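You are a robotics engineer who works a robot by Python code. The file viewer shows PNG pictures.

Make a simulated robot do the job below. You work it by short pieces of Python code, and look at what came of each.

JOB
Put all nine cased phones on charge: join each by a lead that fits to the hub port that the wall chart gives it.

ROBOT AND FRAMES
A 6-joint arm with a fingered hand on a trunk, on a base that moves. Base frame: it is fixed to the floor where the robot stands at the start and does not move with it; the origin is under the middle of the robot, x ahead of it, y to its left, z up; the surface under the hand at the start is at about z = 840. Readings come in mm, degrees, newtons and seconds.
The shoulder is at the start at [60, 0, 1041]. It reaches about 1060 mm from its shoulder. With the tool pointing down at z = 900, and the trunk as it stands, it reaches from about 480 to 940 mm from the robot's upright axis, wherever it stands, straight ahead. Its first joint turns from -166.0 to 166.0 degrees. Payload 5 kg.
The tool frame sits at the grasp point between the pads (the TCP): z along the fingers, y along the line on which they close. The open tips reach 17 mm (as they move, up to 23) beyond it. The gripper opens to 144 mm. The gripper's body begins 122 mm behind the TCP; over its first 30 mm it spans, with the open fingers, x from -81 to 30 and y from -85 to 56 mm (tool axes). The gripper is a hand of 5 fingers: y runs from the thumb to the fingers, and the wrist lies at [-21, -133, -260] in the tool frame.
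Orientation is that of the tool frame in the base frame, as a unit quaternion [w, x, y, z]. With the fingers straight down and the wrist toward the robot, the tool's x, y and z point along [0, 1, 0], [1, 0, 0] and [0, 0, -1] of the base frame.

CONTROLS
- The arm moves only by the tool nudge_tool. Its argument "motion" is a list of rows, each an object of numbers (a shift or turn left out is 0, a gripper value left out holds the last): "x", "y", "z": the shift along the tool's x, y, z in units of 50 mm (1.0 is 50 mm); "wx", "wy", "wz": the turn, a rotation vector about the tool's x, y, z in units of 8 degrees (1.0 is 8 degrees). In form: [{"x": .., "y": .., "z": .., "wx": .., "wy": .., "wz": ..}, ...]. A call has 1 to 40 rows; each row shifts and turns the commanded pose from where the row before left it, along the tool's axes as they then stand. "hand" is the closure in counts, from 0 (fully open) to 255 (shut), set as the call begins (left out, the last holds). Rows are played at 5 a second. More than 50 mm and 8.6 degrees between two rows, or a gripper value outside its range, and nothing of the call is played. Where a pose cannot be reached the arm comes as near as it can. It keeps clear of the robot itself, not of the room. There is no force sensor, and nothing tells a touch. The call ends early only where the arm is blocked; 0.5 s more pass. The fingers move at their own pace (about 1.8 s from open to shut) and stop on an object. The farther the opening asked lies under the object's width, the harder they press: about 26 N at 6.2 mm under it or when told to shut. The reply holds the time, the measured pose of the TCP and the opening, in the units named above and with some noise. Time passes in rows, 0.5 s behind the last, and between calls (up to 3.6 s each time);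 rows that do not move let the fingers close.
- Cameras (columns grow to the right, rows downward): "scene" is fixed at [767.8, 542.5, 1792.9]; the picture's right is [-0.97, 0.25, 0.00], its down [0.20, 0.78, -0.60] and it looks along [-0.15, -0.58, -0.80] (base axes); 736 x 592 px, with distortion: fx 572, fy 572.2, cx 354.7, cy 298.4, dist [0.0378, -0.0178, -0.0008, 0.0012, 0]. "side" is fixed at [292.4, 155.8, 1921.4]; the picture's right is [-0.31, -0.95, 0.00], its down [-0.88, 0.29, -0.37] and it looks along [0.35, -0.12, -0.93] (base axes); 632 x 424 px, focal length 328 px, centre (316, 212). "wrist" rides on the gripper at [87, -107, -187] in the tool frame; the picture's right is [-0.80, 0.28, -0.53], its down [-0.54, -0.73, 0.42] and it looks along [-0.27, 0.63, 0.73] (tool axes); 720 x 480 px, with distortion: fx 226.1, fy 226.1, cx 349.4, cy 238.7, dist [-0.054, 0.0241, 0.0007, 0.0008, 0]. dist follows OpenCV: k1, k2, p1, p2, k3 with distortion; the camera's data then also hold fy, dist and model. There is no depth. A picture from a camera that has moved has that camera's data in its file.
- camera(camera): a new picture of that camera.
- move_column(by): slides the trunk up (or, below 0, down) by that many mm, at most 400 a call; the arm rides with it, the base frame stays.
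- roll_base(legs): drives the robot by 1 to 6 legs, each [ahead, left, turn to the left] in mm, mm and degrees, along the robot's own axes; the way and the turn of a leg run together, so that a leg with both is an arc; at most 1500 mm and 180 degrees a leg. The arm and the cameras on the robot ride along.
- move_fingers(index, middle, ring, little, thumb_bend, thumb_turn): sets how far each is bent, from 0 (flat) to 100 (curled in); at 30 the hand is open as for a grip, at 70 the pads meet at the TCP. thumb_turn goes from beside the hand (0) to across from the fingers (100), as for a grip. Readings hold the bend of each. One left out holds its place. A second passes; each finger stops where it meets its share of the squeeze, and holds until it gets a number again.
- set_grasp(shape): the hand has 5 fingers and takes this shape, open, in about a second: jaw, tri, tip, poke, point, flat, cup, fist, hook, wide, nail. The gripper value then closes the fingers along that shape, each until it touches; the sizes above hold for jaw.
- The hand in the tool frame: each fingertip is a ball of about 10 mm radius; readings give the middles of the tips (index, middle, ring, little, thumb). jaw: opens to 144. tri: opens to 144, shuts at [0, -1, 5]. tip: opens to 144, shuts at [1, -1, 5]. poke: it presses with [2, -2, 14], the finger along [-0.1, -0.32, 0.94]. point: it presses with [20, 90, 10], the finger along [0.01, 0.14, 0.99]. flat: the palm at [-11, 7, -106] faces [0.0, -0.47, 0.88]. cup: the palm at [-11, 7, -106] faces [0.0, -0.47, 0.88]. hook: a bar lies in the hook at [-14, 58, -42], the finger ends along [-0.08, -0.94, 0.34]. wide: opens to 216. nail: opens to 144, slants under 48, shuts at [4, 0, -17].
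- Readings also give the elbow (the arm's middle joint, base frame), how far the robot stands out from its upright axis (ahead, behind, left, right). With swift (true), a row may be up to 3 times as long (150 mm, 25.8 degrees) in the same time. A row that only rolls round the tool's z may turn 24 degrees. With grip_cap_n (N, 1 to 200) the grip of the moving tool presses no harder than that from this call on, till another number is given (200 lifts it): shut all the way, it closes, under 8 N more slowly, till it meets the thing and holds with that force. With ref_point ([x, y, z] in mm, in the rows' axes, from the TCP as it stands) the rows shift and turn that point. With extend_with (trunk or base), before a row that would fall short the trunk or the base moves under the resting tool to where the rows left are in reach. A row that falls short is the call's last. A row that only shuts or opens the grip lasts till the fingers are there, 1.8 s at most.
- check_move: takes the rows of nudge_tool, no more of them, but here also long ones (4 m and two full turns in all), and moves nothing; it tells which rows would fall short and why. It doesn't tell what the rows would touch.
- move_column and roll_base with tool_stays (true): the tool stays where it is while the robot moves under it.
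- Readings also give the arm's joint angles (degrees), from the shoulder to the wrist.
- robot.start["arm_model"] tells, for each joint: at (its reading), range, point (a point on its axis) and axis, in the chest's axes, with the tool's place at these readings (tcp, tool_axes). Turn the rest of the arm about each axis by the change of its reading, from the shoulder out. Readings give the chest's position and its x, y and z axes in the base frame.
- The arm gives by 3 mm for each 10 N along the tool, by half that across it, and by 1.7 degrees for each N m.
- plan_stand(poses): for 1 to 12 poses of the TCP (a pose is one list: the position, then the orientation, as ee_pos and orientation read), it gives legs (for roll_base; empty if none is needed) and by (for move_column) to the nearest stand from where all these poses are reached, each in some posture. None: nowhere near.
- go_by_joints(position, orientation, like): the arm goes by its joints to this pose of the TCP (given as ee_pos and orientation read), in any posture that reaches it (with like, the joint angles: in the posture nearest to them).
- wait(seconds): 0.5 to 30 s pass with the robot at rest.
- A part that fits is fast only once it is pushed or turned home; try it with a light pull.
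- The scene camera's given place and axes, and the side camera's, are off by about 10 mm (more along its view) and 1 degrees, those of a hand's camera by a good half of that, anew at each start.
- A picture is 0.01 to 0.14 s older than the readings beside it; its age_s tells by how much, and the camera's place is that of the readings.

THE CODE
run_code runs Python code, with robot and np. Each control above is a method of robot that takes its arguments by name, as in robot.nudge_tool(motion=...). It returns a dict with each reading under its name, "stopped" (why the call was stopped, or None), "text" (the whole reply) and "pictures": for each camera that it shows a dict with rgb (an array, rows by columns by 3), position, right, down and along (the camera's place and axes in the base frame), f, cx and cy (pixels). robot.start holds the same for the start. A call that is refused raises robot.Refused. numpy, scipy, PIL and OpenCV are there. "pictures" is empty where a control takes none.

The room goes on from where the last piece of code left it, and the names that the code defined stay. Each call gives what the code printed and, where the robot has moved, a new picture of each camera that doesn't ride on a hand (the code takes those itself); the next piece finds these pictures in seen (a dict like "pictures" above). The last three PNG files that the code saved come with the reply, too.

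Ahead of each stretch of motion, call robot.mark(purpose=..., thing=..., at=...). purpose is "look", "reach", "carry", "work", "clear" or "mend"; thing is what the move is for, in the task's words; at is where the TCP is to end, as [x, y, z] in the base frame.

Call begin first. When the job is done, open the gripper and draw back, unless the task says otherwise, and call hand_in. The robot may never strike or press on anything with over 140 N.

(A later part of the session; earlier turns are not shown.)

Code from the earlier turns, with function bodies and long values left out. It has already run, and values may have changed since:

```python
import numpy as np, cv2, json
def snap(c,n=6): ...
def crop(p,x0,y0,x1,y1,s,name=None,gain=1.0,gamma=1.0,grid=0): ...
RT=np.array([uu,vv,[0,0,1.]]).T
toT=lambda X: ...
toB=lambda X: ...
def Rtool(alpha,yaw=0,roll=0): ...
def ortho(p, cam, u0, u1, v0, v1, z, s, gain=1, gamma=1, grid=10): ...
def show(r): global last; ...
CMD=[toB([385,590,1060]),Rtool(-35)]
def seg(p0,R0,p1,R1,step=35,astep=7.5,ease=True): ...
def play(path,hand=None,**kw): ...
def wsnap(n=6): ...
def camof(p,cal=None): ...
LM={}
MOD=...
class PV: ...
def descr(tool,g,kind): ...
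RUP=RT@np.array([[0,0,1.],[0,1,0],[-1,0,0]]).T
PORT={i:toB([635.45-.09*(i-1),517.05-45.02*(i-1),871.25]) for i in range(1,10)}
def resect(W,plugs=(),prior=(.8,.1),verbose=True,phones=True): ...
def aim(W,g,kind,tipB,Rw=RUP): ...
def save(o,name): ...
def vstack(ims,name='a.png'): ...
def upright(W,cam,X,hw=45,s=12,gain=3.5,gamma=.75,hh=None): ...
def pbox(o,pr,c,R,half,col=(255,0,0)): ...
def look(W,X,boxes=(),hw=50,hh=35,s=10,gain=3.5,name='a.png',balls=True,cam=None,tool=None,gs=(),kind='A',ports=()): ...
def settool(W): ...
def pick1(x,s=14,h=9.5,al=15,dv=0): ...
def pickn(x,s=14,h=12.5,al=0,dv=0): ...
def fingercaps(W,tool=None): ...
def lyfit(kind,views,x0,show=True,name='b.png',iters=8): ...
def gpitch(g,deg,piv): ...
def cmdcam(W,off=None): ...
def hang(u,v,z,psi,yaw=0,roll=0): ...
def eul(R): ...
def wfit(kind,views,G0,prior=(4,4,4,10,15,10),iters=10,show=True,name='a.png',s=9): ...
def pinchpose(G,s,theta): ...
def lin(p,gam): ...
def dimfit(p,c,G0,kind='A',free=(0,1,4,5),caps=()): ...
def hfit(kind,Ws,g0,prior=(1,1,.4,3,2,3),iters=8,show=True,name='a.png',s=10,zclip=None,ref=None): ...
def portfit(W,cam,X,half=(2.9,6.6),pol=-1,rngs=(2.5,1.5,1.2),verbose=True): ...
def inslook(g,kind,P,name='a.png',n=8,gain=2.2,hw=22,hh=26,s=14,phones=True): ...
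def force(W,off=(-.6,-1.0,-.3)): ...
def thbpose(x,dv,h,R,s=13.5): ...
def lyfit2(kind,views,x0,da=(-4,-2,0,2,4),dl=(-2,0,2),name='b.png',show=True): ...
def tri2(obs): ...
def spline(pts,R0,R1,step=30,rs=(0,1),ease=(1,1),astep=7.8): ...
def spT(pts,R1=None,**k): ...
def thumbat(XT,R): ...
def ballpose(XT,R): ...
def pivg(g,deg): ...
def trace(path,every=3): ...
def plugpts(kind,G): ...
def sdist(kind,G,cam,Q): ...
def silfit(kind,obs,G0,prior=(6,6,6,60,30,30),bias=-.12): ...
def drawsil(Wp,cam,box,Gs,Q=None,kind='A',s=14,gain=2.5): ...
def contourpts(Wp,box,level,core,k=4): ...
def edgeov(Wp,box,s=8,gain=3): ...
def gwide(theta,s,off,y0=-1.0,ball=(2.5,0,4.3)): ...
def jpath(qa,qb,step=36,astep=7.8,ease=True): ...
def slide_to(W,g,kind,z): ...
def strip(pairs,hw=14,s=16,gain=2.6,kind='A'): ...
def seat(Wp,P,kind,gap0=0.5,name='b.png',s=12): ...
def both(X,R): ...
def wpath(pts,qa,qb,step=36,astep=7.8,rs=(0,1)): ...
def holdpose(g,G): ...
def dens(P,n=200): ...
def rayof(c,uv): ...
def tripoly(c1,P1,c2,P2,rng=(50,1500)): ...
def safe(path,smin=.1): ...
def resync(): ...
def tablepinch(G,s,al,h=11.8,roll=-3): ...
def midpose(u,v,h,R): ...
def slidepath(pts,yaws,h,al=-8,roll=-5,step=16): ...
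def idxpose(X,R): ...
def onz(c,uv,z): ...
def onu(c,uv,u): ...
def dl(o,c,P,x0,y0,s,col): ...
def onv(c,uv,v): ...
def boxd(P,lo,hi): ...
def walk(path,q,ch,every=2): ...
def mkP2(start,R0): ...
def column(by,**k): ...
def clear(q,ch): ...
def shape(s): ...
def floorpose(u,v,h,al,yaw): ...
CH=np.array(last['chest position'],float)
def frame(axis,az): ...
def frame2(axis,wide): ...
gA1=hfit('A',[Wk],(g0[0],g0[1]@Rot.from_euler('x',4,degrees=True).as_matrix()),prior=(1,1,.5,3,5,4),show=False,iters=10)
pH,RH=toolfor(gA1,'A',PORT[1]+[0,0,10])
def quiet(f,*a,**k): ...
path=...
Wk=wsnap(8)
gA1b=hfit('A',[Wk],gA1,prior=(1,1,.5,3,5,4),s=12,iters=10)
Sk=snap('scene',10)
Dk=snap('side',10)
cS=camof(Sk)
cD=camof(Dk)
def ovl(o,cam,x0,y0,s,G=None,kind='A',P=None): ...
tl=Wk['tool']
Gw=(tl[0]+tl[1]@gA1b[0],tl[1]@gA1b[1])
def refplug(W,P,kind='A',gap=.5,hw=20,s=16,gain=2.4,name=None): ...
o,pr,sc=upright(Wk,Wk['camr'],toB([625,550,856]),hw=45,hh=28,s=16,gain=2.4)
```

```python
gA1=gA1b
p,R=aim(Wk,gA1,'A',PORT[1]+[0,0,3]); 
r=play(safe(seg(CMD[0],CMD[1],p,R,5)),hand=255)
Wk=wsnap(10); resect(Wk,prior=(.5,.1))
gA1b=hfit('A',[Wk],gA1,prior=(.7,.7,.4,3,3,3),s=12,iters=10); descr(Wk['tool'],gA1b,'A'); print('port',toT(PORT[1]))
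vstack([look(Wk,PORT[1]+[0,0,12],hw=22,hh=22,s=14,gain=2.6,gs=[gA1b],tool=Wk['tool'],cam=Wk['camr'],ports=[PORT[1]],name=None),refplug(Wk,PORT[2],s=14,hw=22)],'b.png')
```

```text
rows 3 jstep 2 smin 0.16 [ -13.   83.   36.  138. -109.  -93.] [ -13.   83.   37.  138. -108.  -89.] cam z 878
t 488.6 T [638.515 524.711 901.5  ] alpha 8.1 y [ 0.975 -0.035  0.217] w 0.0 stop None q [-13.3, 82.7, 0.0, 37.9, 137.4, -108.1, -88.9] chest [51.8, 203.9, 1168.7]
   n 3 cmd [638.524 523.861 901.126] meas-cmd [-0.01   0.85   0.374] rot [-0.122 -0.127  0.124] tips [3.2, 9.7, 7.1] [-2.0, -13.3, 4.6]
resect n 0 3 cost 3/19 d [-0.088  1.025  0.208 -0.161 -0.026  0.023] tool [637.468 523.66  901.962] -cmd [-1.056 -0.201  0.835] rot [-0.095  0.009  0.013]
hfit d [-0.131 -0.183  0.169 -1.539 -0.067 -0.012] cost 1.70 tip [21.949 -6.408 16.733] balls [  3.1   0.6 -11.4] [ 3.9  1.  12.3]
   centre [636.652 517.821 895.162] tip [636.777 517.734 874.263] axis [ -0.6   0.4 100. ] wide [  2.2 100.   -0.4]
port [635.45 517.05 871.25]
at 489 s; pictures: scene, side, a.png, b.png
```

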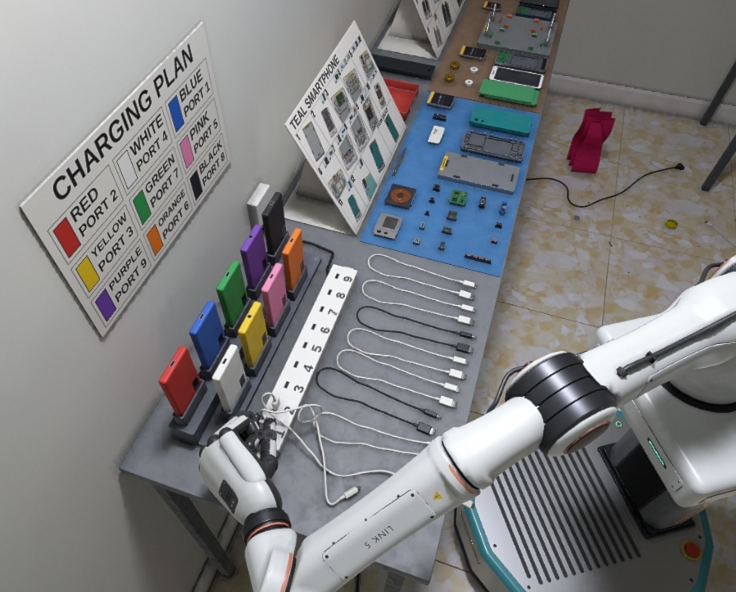

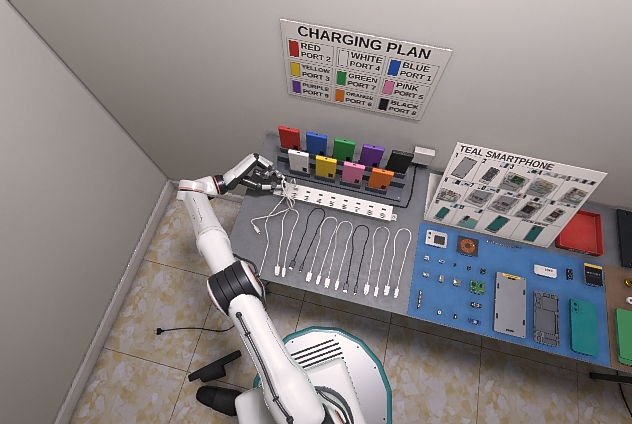

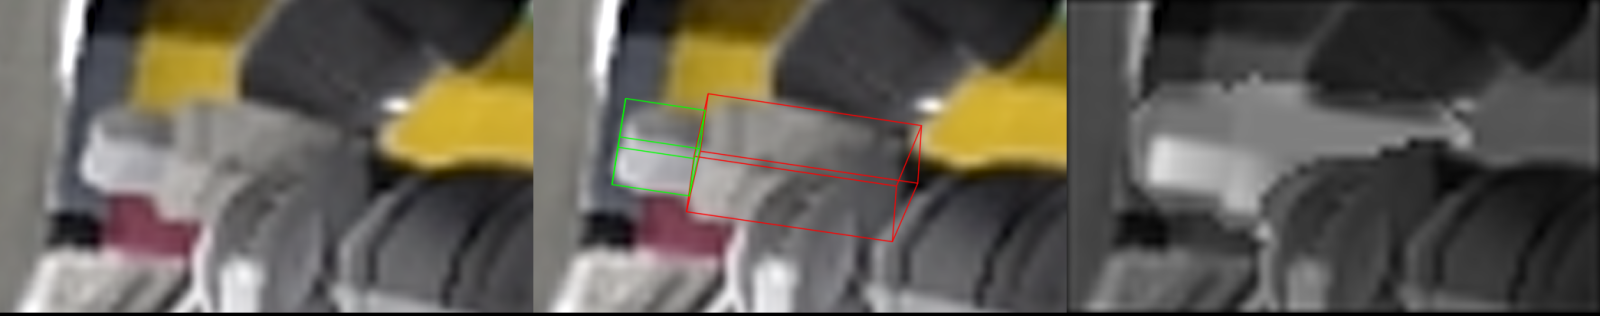

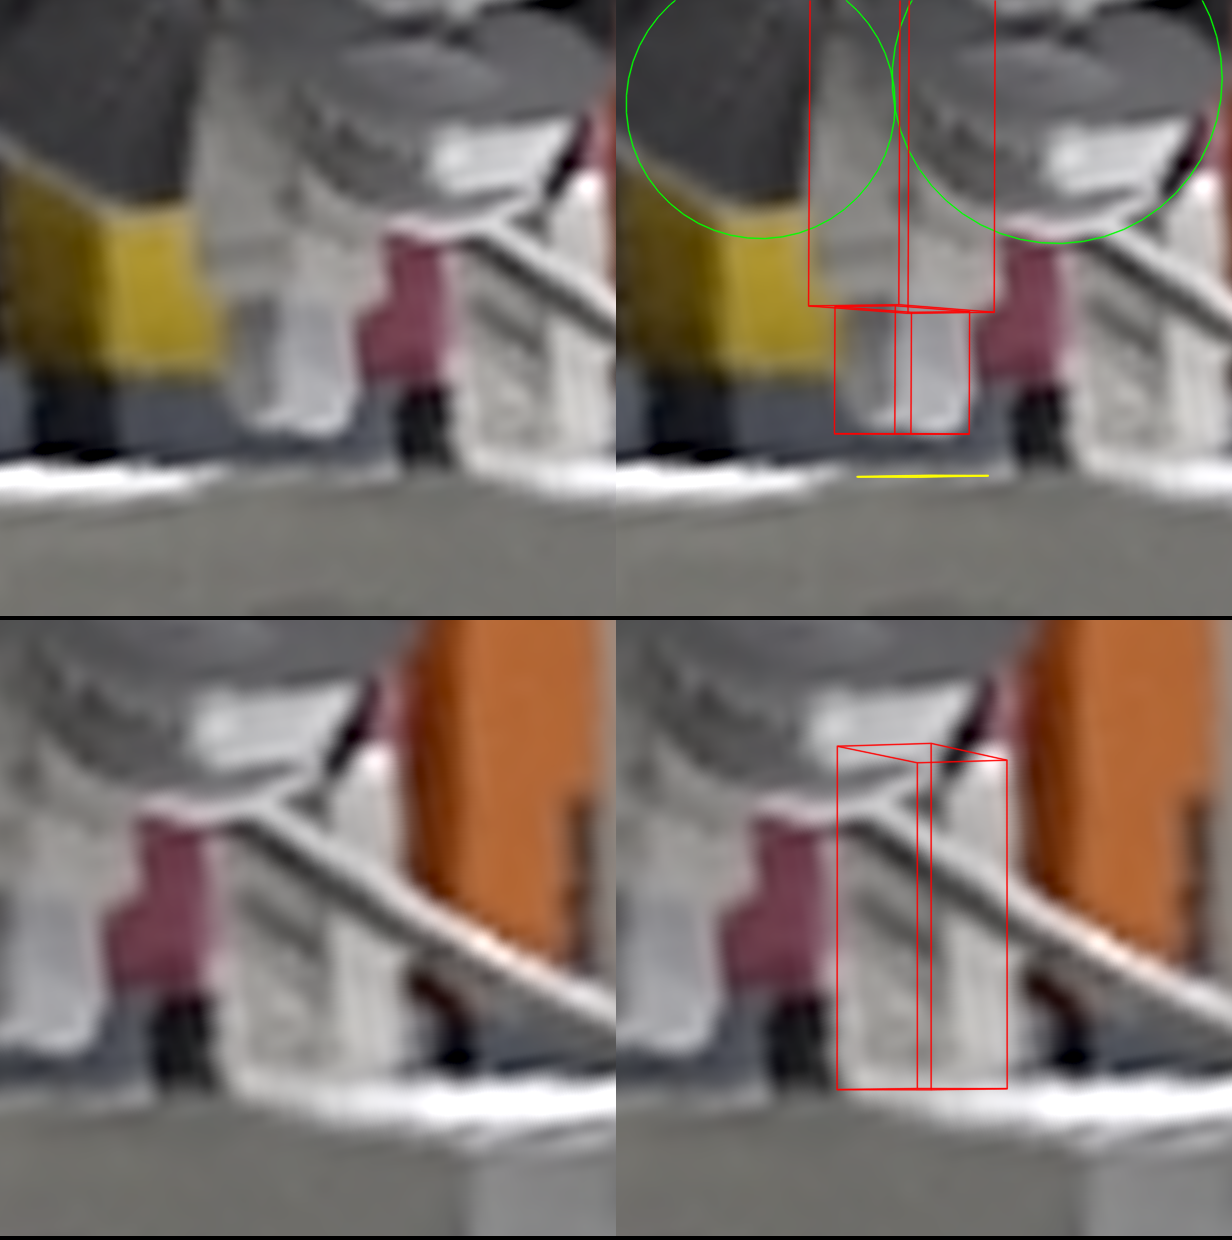

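```python
robot.mark(purpose='work',thing='lead 1, hub plug into port 1',at=list(CMD[0]+[0,0,-13]))
p=CMD[0]+toB([-1.2,-.6,0]); R=CMD[1]
r=play([(p+[0,0,-1],R),(p+[0,0,-3],R),(p+[0,0,-5.5],R)],hand=255)
def ins(kind,g,P,ref=None,gain=2.6,prior=(.7,.7,.4,3,3,3),rp=(.5,.1),n=8):
    global Wk
    Wk=wsnap(n); resect(Wk,prior=rp)
    gb=hfit(kind,[Wk],g,prior=prior,s=12,iters=8,zclip=P[2],show=False); descr(Wk['tool'],gb,kind); print('   target',toT(P))
    look(Wk,P+[0,0,12],hw=24,hh=24,s=14,gain=gain,gs=[gb],tool=Wk['tool'],cam=Wk['camr'],ports=[P],name='b.png',kind=kind)
    return gb
gA1c=ins('A',gA1b,PORT[1])
```

```text
t 489.4 T [637.032 521.847 898.4  ] alpha 8.1 y [ 0.975 -0.035  0.217] w 0.0 stop None q [-13.3, 83.1, 0.0, 37.9, 137.4, -108.1, -88.5] chest [51.6, 204.0, 1168.7]
   n 3 cmd [637.324 523.261 895.626] meas-cmd [-0.292 -1.414  2.774] rot [-0.122 -0.127  0.124] tips [3.2, 9.7, 7.1] [-2.0, -13.3, 4.6]
resect n 0 1 cost 1/10 d [-0.048  0.313  0.083 -0.071 -0.014  0.011] tool [635.938 523.065 895.714] -cmd [-1.386 -0.196  0.088] rot [-0.109 -0.042  0.113]
hfit d [-0.256 -0.131  0.108 -1.307  0.457  0.295] cost 1.63 tip [22.021 -6.728 17.034] balls [  3.4   1.  -11.4] [ 4.1  0.9 12.3]
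   centre [635.029 517.094 888.659] tip [635.003 516.899 867.76 ] axis [  0.1   0.9 100. ] wide [ 4.3 99.9 -0.9]
   target [635.45 517.05 871.25]
at 489 s; pictures: scene, side, b.png
```

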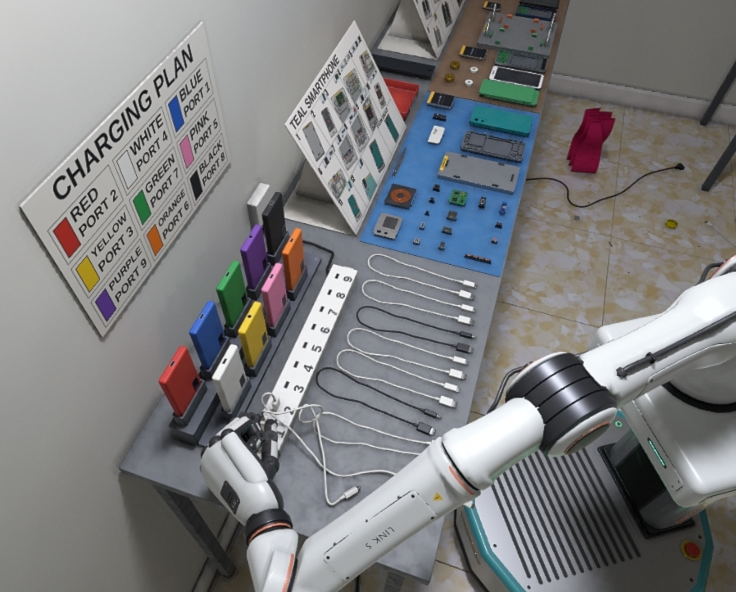

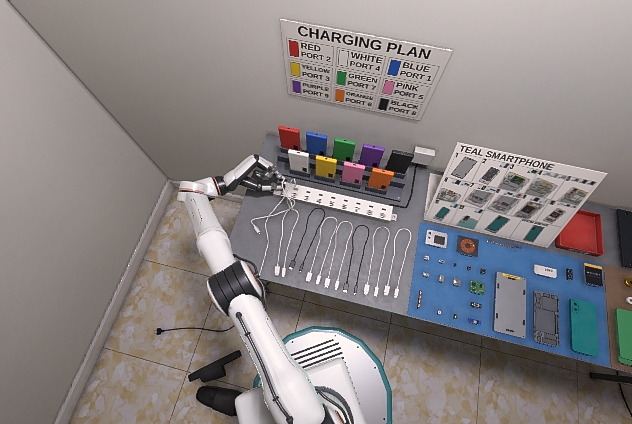

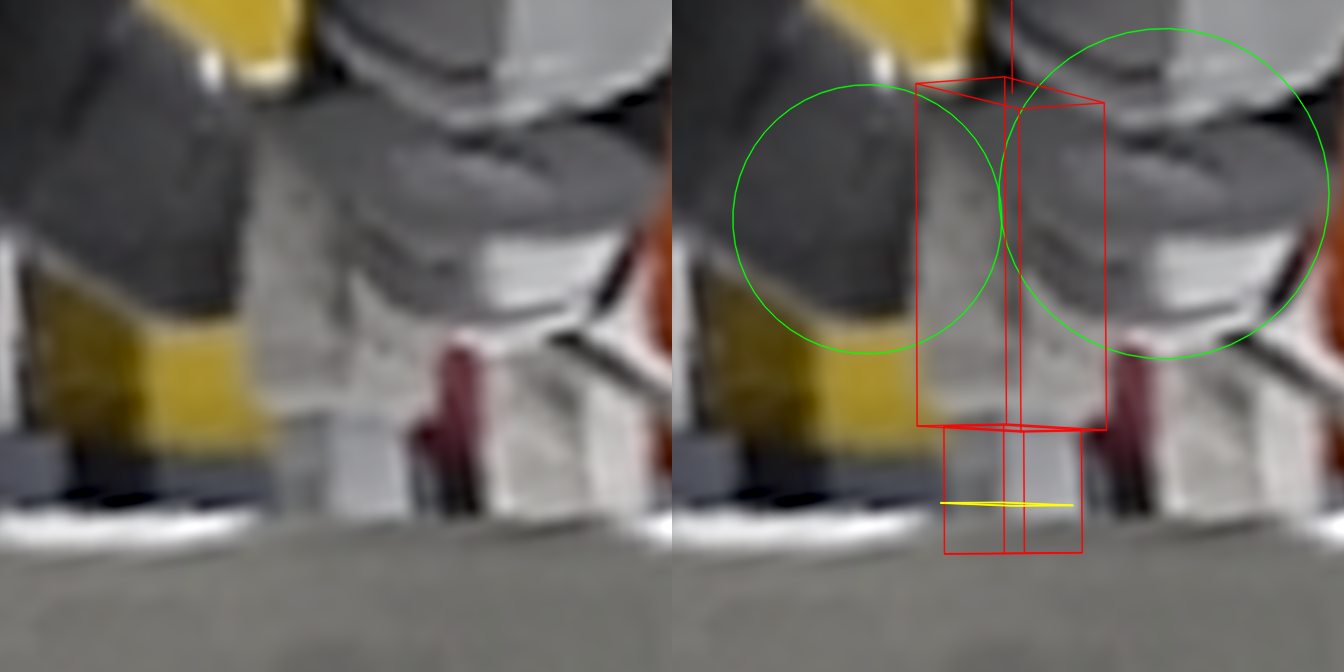

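```python
p=CMD[0].copy(); R=CMD[1]
r=play([(p+[0,0,-1.5],R),(p+[0,0,-3.5],R)],hand=255)
gA1c=ins('A',gA1b,PORT[1])
```

```text
t 490.3 T [637.353 523.008 894.4  ] alpha 8.4 y [ 0.975 -0.034  0.219] w 0.0 stop None q [-13.4, 83.7, 0.0, 37.1, 137.4, -108.3, -88.6] chest [51.4, 203.9, 1168.7]
   n 2 cmd [637.324 523.261 892.126] meas-cmd [ 0.029 -0.254  2.274] rot [-0.175 -0.207  0.174] tips [2.7, 9.4, 7.7] [-3.1, -12.1, 4.0]
resect n 0 1 cost 1/10 d [-0.058  0.41   0.099 -0.096 -0.017  0.015] tool [635.86  523.698 894.177] -cmd [-1.464  0.437  2.051] rot [-0.174 -0.111  0.01 ]
hfit d [ 0.037 -0.051  0.071 -0.786  0.724  1.038] cost 1.28 tip [21.665 -6.723 17.079] balls [  3.3  -0.  -11. ] [ 5.2  0.9 11.4]
   centre [634.985 517.801 887.42 ] tip [634.879 517.314 866.526] axis [  0.5   2.3 100. ] wide [ 3.6 99.9 -2.3]
   target [635.45 517.05 871.25]
at 490 s; pictures: scene, side, b.png
```

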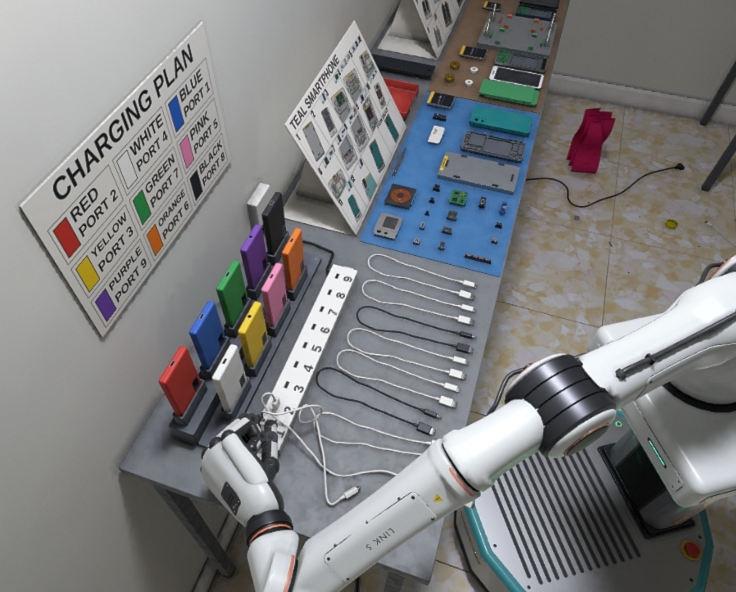

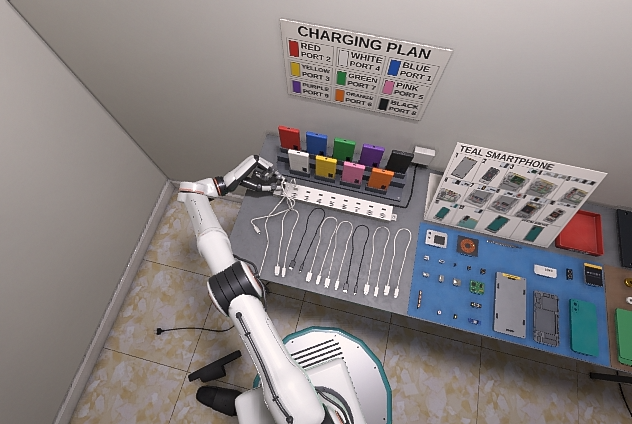

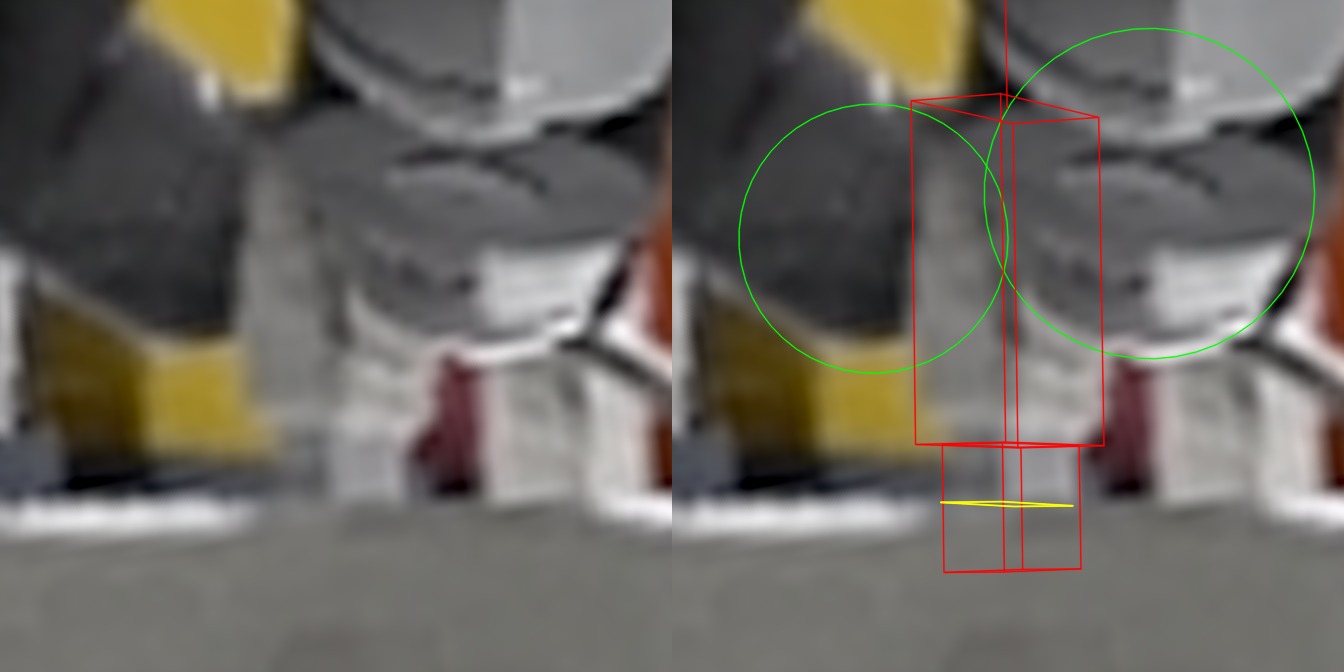

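```python
p=CMD[0].copy(); R=CMD[1]
r=play([(p+[0,0,-z],R) for z in (2,4,6,8)],hand=255,grip_cap_n=26)
gA1c=ins('A',gA1c,PORT[1]); Sk=snap('scene',6)
o,pr,sc=upright(Wk,Wk['camr'],PORT[1]+[0,0,15],hw=70,hh=45,s=9,gain=2.4); save(o,'a.png')
```

```text
t 491.5 T [638.119 524.217 887.6  ] alpha 8.6 y [ 0.975 -0.033  0.221] w 0.0 stop None q [-13.4, 85.1, 0.0, 35.4, 137.3, -108.5, -88.9] chest [51.0, 202.7, 1169.2]
   n 4 cmd [637.324 523.261 884.126] meas-cmd [0.795 0.956 3.474] rot [-0.441 -0.351  0.185] tips [2.7, 9.4, 7.7] [-3.8, -11.2, 3.6]
resect n 0 1 cost 1/9 d [-0.064  0.476  0.108 -0.118 -0.019  0.016] tool [637.956 523.519 888.7  ] -cmd [0.632 0.257 4.574] rot [-0.355 -0.201  0.115]
hfit d [-0.007 -0.158  0.176  0.125  0.17  -0.533] cost 1.33 tip [21.639 -6.957 17.027] balls [  3.3   0.1 -11.2] [ 6.2  1.2 10.6]
   centre [636.921 517.446 881.959] tip [636.793 517.089 861.062] axis [  0.6   1.7 100. ] wide [ 3.2 99.9 -1.7]
   target [635.45 517.05 871.25]
at 492 s; pictures: scene, side, b.png, a.png
```

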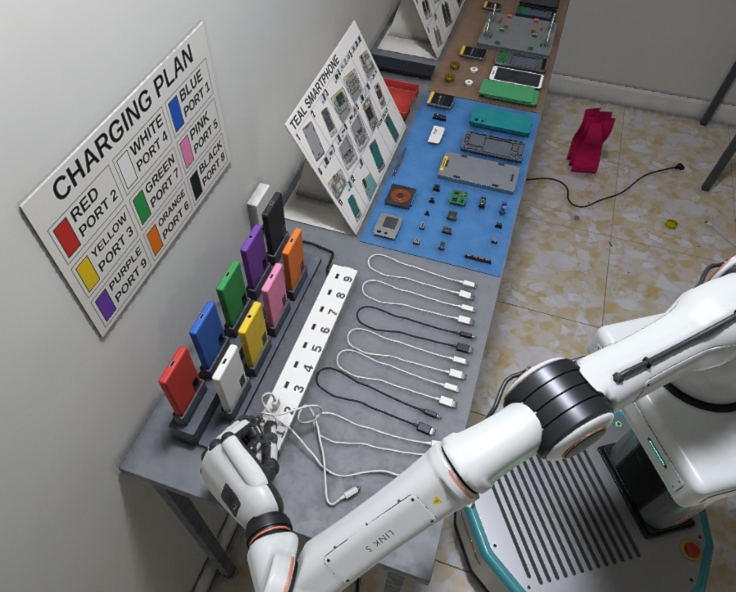

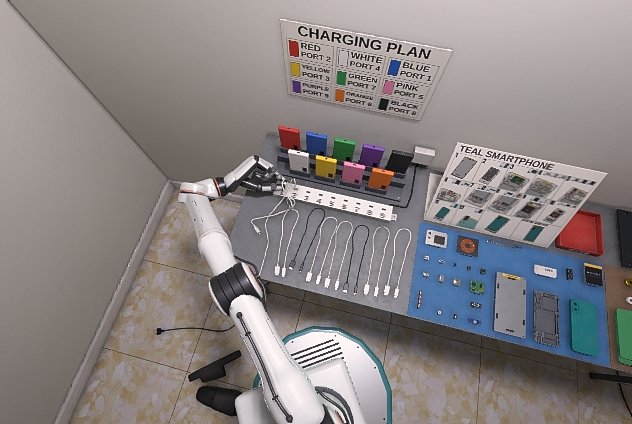

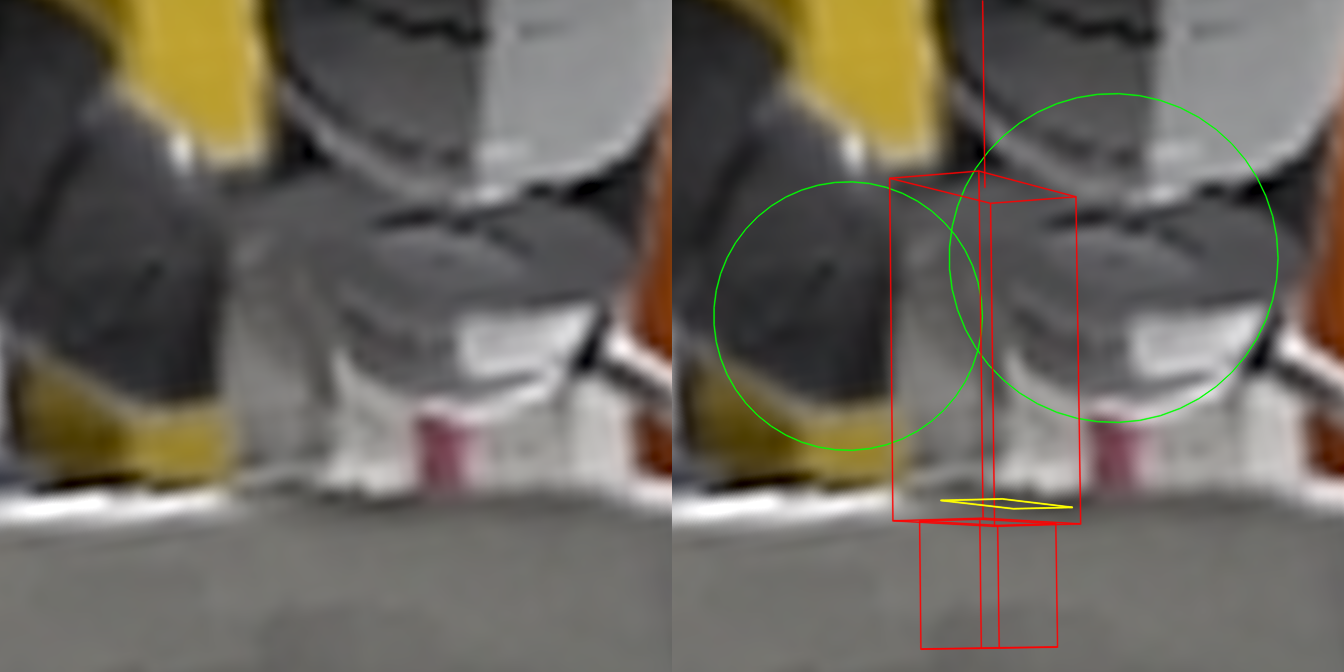

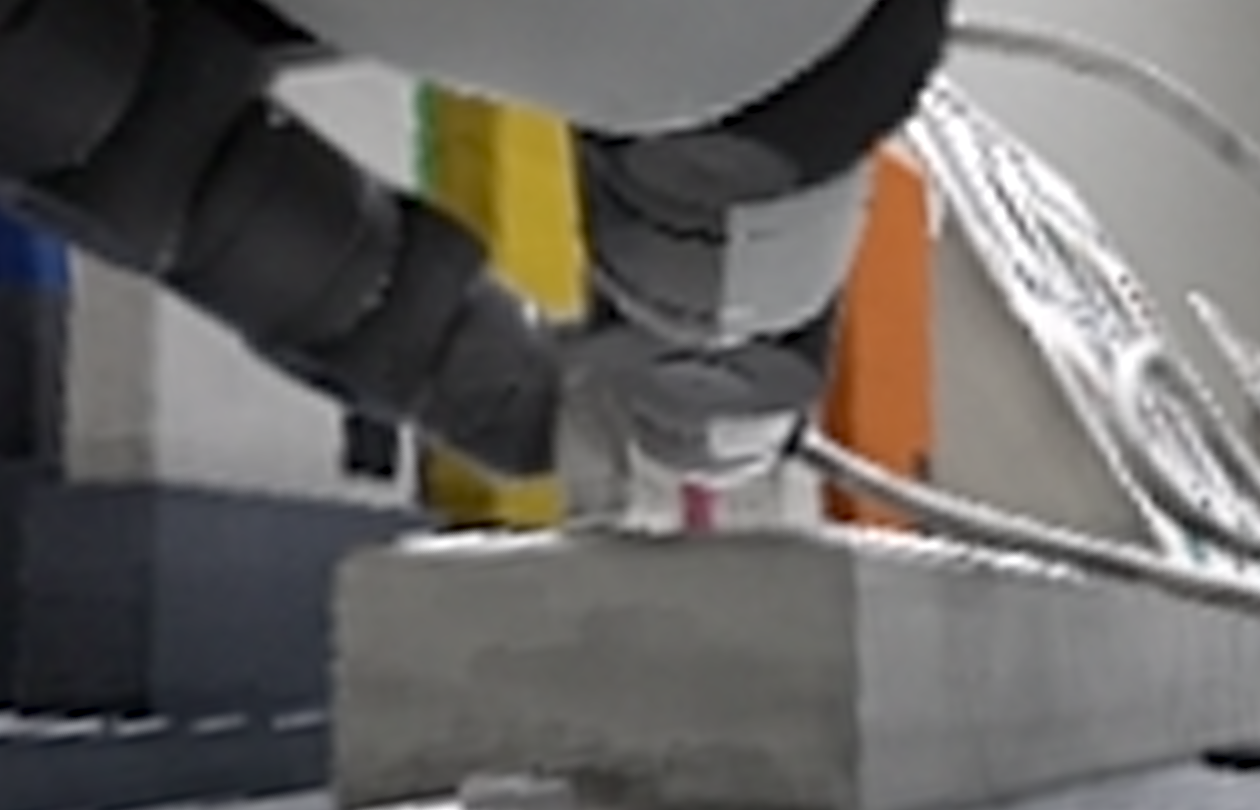

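```python
p=CMD[0].copy(); R=CMD[1]
r=play([(p+[0,0,-z],R) for z in (1.5,3,3)],hand=255)
W1_=wsnap(6); settool(W1_); print(toT(W1_['tool'][0]))
r=play([(p+[0,0,z],R) for z in (0,3,5,6)],hand=255)
W2_=wsnap(6); settool(W2_); print(toT(W2_['tool'][0]))
ims=[upright(w_,w_['camr'],PORT[1]+[0,0,10],hw=26,hh=20,s=14,gain=2.6)[0] for w_ in (W1_,W2_)]
save(np.hstack(ims),'a.png')
```

```text
t 492.2 T [637.788 524.361 887.7  ] alpha 8.6 y [ 0.975 -0.033  0.221] w 0.0 stop None q [-13.4, 85.5, 0.0, 34.9, 137.3, -108.5, -88.8] chest [51.0, 202.8, 1169.3]
   n 3 cmd [637.324 523.261 881.126] meas-cmd [0.464 1.099 6.574] rot [-0.441 -0.351  0.185] tips [2.7, 9.4, 7.7] [-3.8, -11.2, 3.6]
[638.169 523.357 887.814]
t 493.7 T [636.919 523.679 888.3  ] alpha 8.1 y [ 0.976 -0.035  0.215] w 0.0 stop None q [-13.4, 84.0, 0.0, 37.2, 137.4, -108.0, -88.4] chest [51.4, 202.9, 1170.0]
   n 4 cmd [637.324 523.261 890.126] meas-cmd [-0.405  0.418 -1.826] rot [-0.047  0.012  0.163] tips [1.6, 9.3, 5.6] [-2.6, -13.4, 4.0]
[635.713 521.674 889.407]
at 494 s; pictures: scene, side, a.png
```

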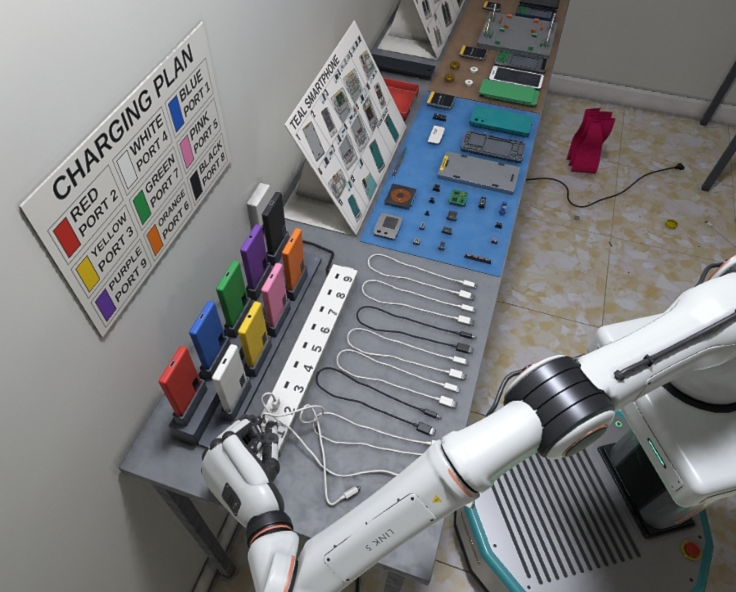

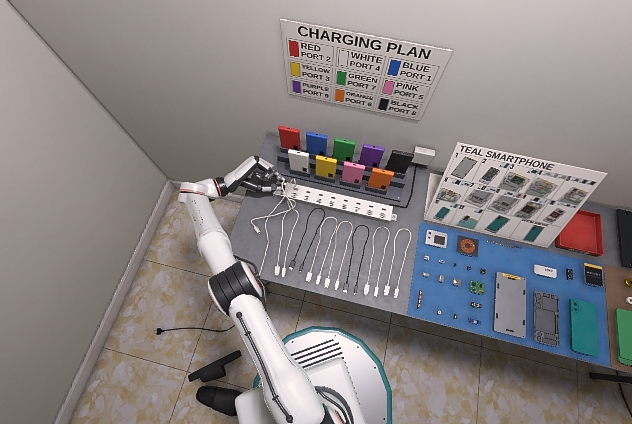

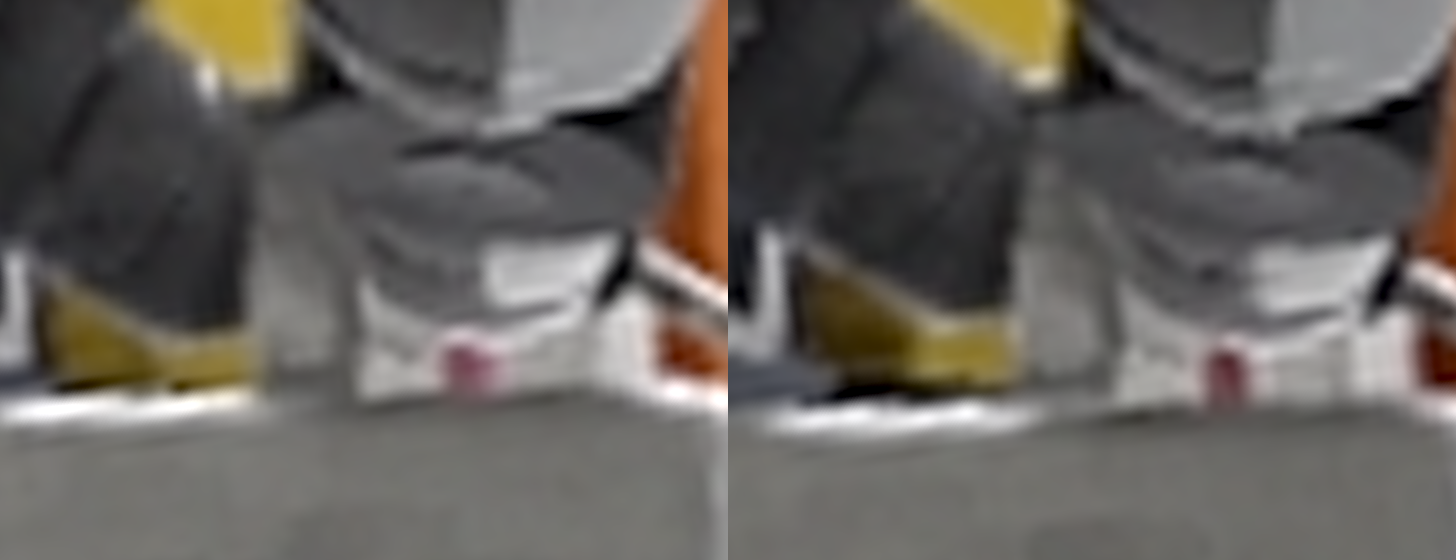

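```python
robot.mark(purpose='clear',thing='lead 1, hub plug in port 1',at=list(CMD[0]-CMD[1][:,2]*70+[0,0,45]))
p=CMD[0]+[0,0,-1.5]; R=CMD[1]
r=play([(p,R)]*2,hand=222)
path=spline([p,p-R[:,2]*30+[0,0,4],p-R[:,2]*70+[0,0,45]],R,R,step=20)
r=play(safe(path),hand=222)
Wk=wsnap(8); resect(Wk)
vstack([seat(Wk,PORT[1],'A'),seat(Wk,PORT[2],'A')],'b.png')
Sk=snap('scene',8); cS=camof(Sk)
save(ortho(Sk,cS,260,700,0,660,843,2.2,grid=20),'a.png')
```

```text
t 494.5 T [636.726 521.768 888.8  ] alpha 8.1 y [ 0.976 -0.035  0.215] w 7.3 stop None q [-13.3, 84.2, 0.0, 36.8, 137.4, -108.0, -88.5] chest [51.2, 202.8, 1170.1]
   n 2 cmd [637.324 523.261 888.626] meas-cmd [-0.598 -1.493  0.174] rot [-0.047  0.012  0.163] tips [1.9, 13.3, 6.4] [-2.7, -17.1, 3.9]
Traceback (most recent call last):
  File "code342", line 5, in <module>
    r=play(safe(path),hand=222)
           ~~~~^^^^^^
  File "code235", line 8, in safe
    assert e<.01,('unreachable',toT(p))
           ^^^^^
AssertionError: ('unreachable', array([634.584, 567.873, 926.886]))
at 495 s; pictures: scene, side
```

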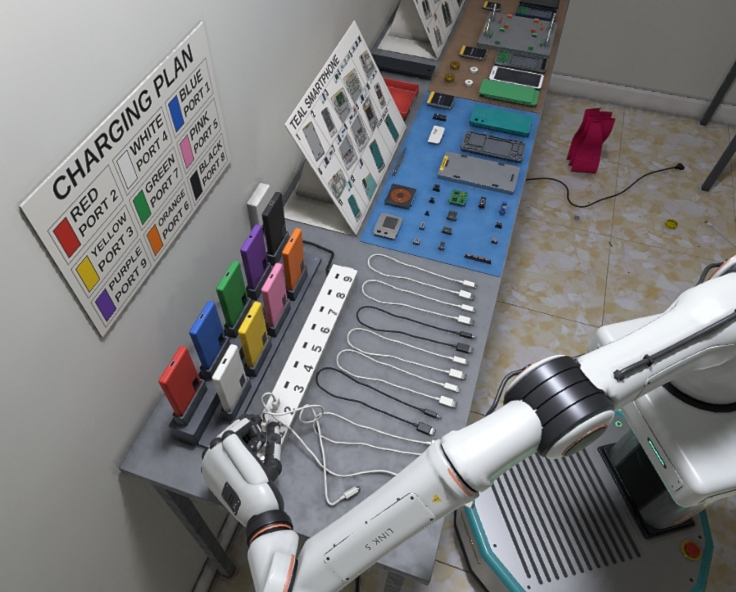

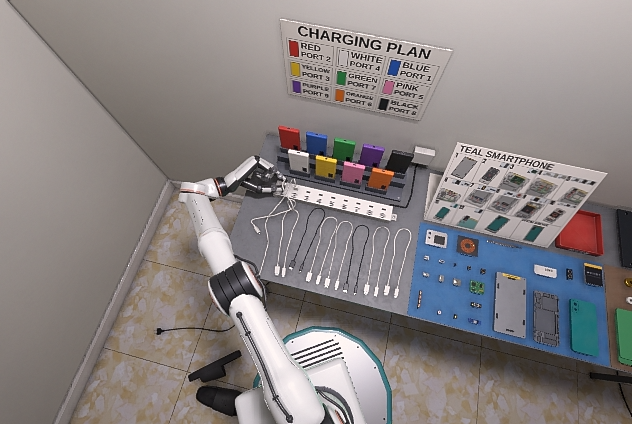

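```python
path=spT([(633,548,900),(612,580,935)],Rtool(55,-68),step=14)
walk(path,last['joint angles'],CH,2)
r=play(safe(path),hand=212)
Wk=wsnap(8); resect(Wk)
vstack([seat(Wk,PORT[1],'A'),seat(Wk,PORT[2],'A')],'b.png')
Sk=snap('scene',8); cS=camof(Sk)
save(ortho(Sk,cS,260,700,0,660,843,2.2,grid=20),'a.png')
```

```text
0 [637. 529. 891.] [ -14.   83.   39.  137. -106.  -90.] e0.00 s0.17 st2 {'slab': 35, 'hub': 5, 'ph': 34, 'ph2': 55}
   2 [633. 548. 900.] [-15.  74.  51. 132. -96. -93.] e0.00 s0.24 st7 {'slab': 45, 'hub': 15, 'ph': 54, 'ph2': 70}
   4 [624. 565. 916.] [-15.  64.  66. 126. -83. -98.] e0.00 s0.30 st7 {'slab': 61, 'hub': 31, 'ph': 75, 'ph2': 86}
   6 [615. 577. 931.] [ -15.   56.   74.  123.  -73. -103.] e0.00 s0.31 st4 {'slab': 75, 'hub': 48, 'ph': 91, 'ph2': 99}
   7 [612. 580. 935.] [ -15.   55.   76.  122.  -72. -104.] e0.00 s0.32 st2 {'slab': 80, 'hub': 53, 'ph': 95, 'ph2': 103}
  min {'slab': 35, 'leg': 147, 'slip': 896, 'C2': 209, 'loop': 153, 'hub': 5, 'ph': 34, 'wall': 153, 'ph2': 55, 'base': 722, 'floor': 843}
   rows 8 jstep 8 smin 0.17 [ -16.   55.   38.  122. -106. -104.] [-14.  83.  76. 137. -72. -90.] cam z 871
t 496.7 T [610.687 579.716 935.4  ] alpha 28.2 y [0.928 0.373 0.003] w 24.6 stop None q [-15.7, 54.7, 0.0, 75.8, 122.2, -71.8, -103.7] chest [51.1, 202.9, 1170.1]
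   n 8 cmd [612. 580. 935.] meas-cmd [-1.313 -0.284  0.4  ] rot [ 0.014 -0.154 -0.102] tips [0.3, 22.4, 5.6] [0.0, -24.5, 3.9]
resect n 19 6 cost 74/169 d [-0.629  0.303  0.601 -0.006  0.186  0.049] tool [611.572 578.569 936.429] -cmd [-0.428 -1.431  1.429] rot [-0.065 -0.179 -0.059]
gap 0.87 [-0.479 -0.583  0.367  1.081 -2.328] cost 2.36
gap -0.40 [-0.093  0.018 -0.896 -0.29   0.766] cost 2.91
at 497 s; pictures: scene, side, b.png, a.png
```

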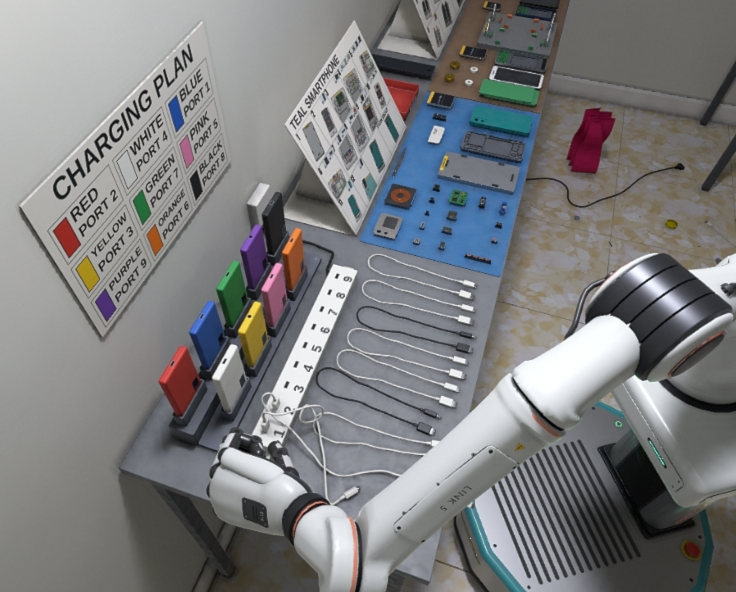

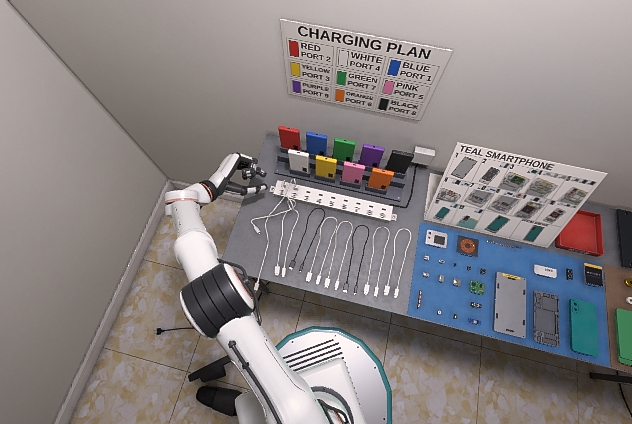

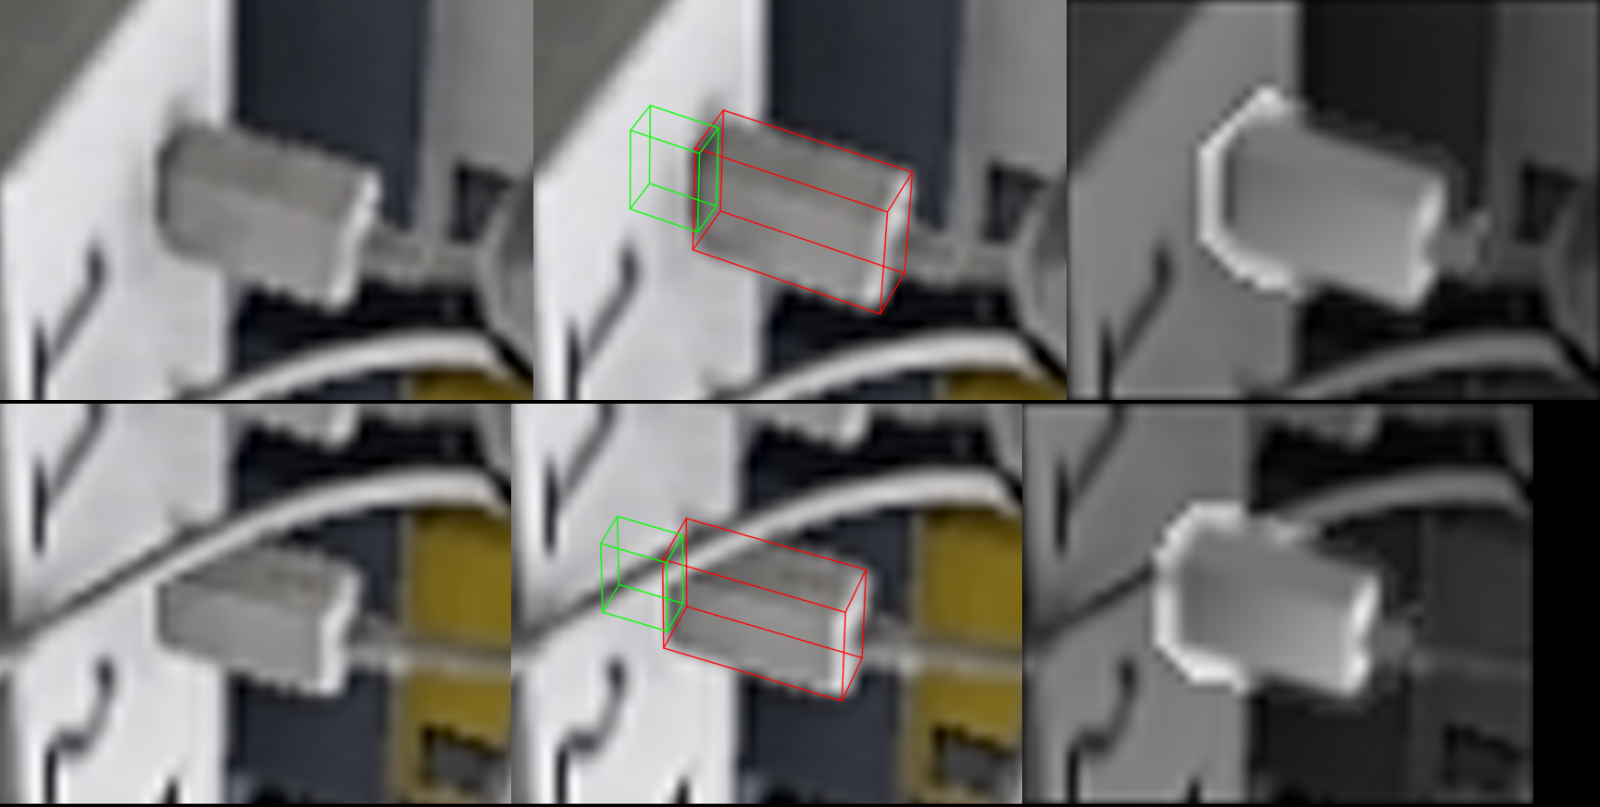

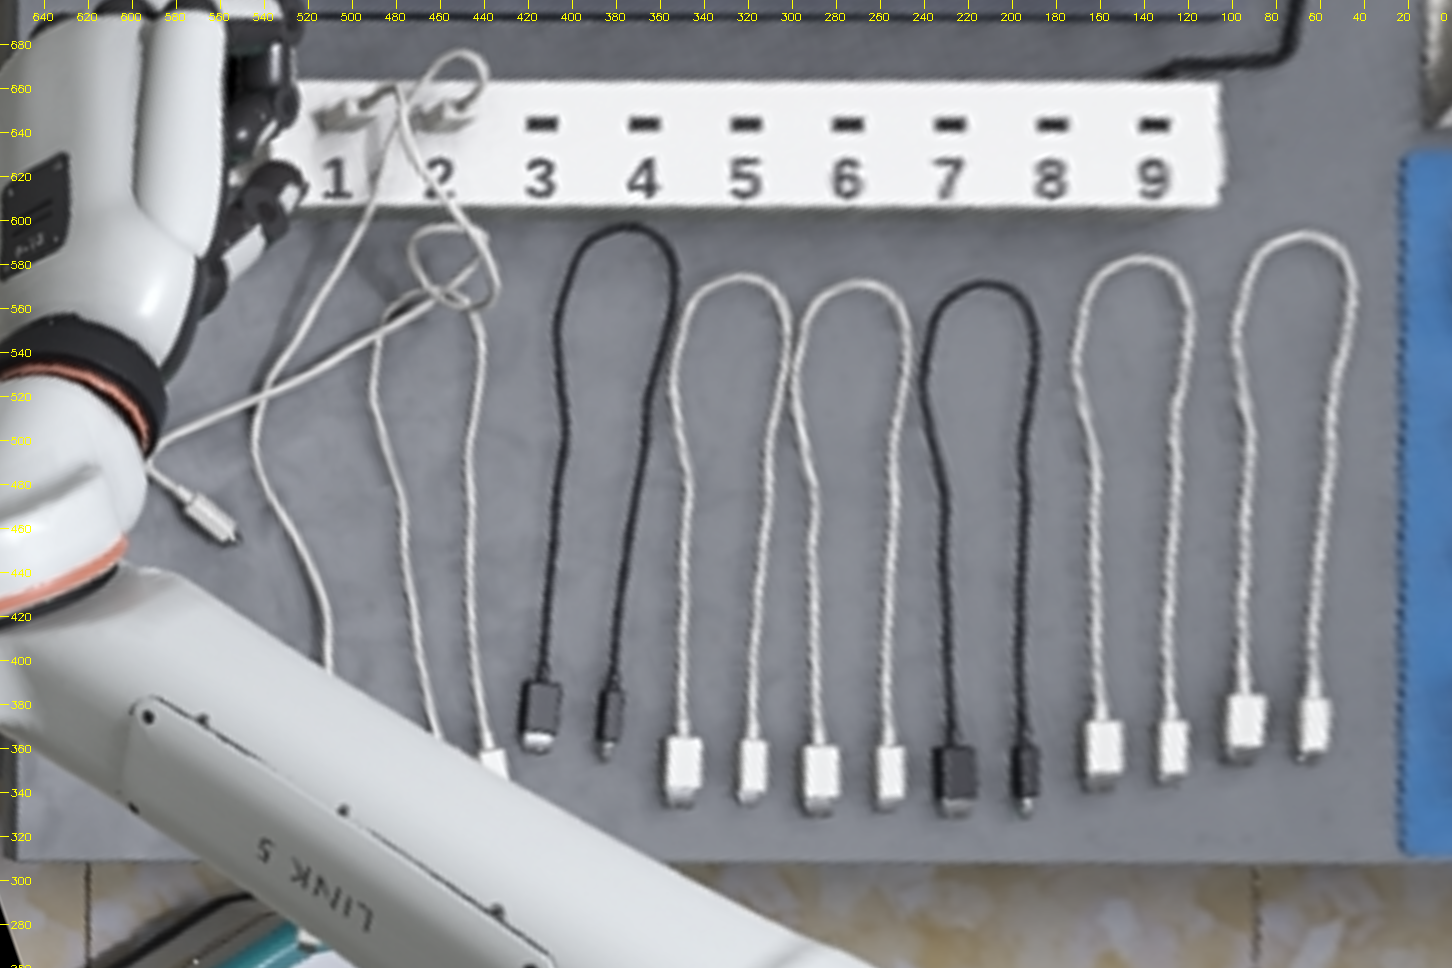

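```python
Wk2=wsnap(16); Wk2['camr']=Wk['camr']; Wk2['tool']=Wk['tool']
vstack([refplug(Wk2,PORT[1],gap=0,s=18,hw=19,gain=2.2),refplug(Wk2,PORT[2],gap=0,s=18,hw=19,gain=2.2)])
for i in (3,4,5): print(i,portfit(Wk2,Wk['camr'],PORT[i],verbose=False))
```

```text
3 [ 0.043 -0.978  3.453  7.994]
4 [-0.209 -0.425  3.924  8.319]
5 [0.085 0.038 4.107 9.223]
at 497 s; pictures: a.png
```

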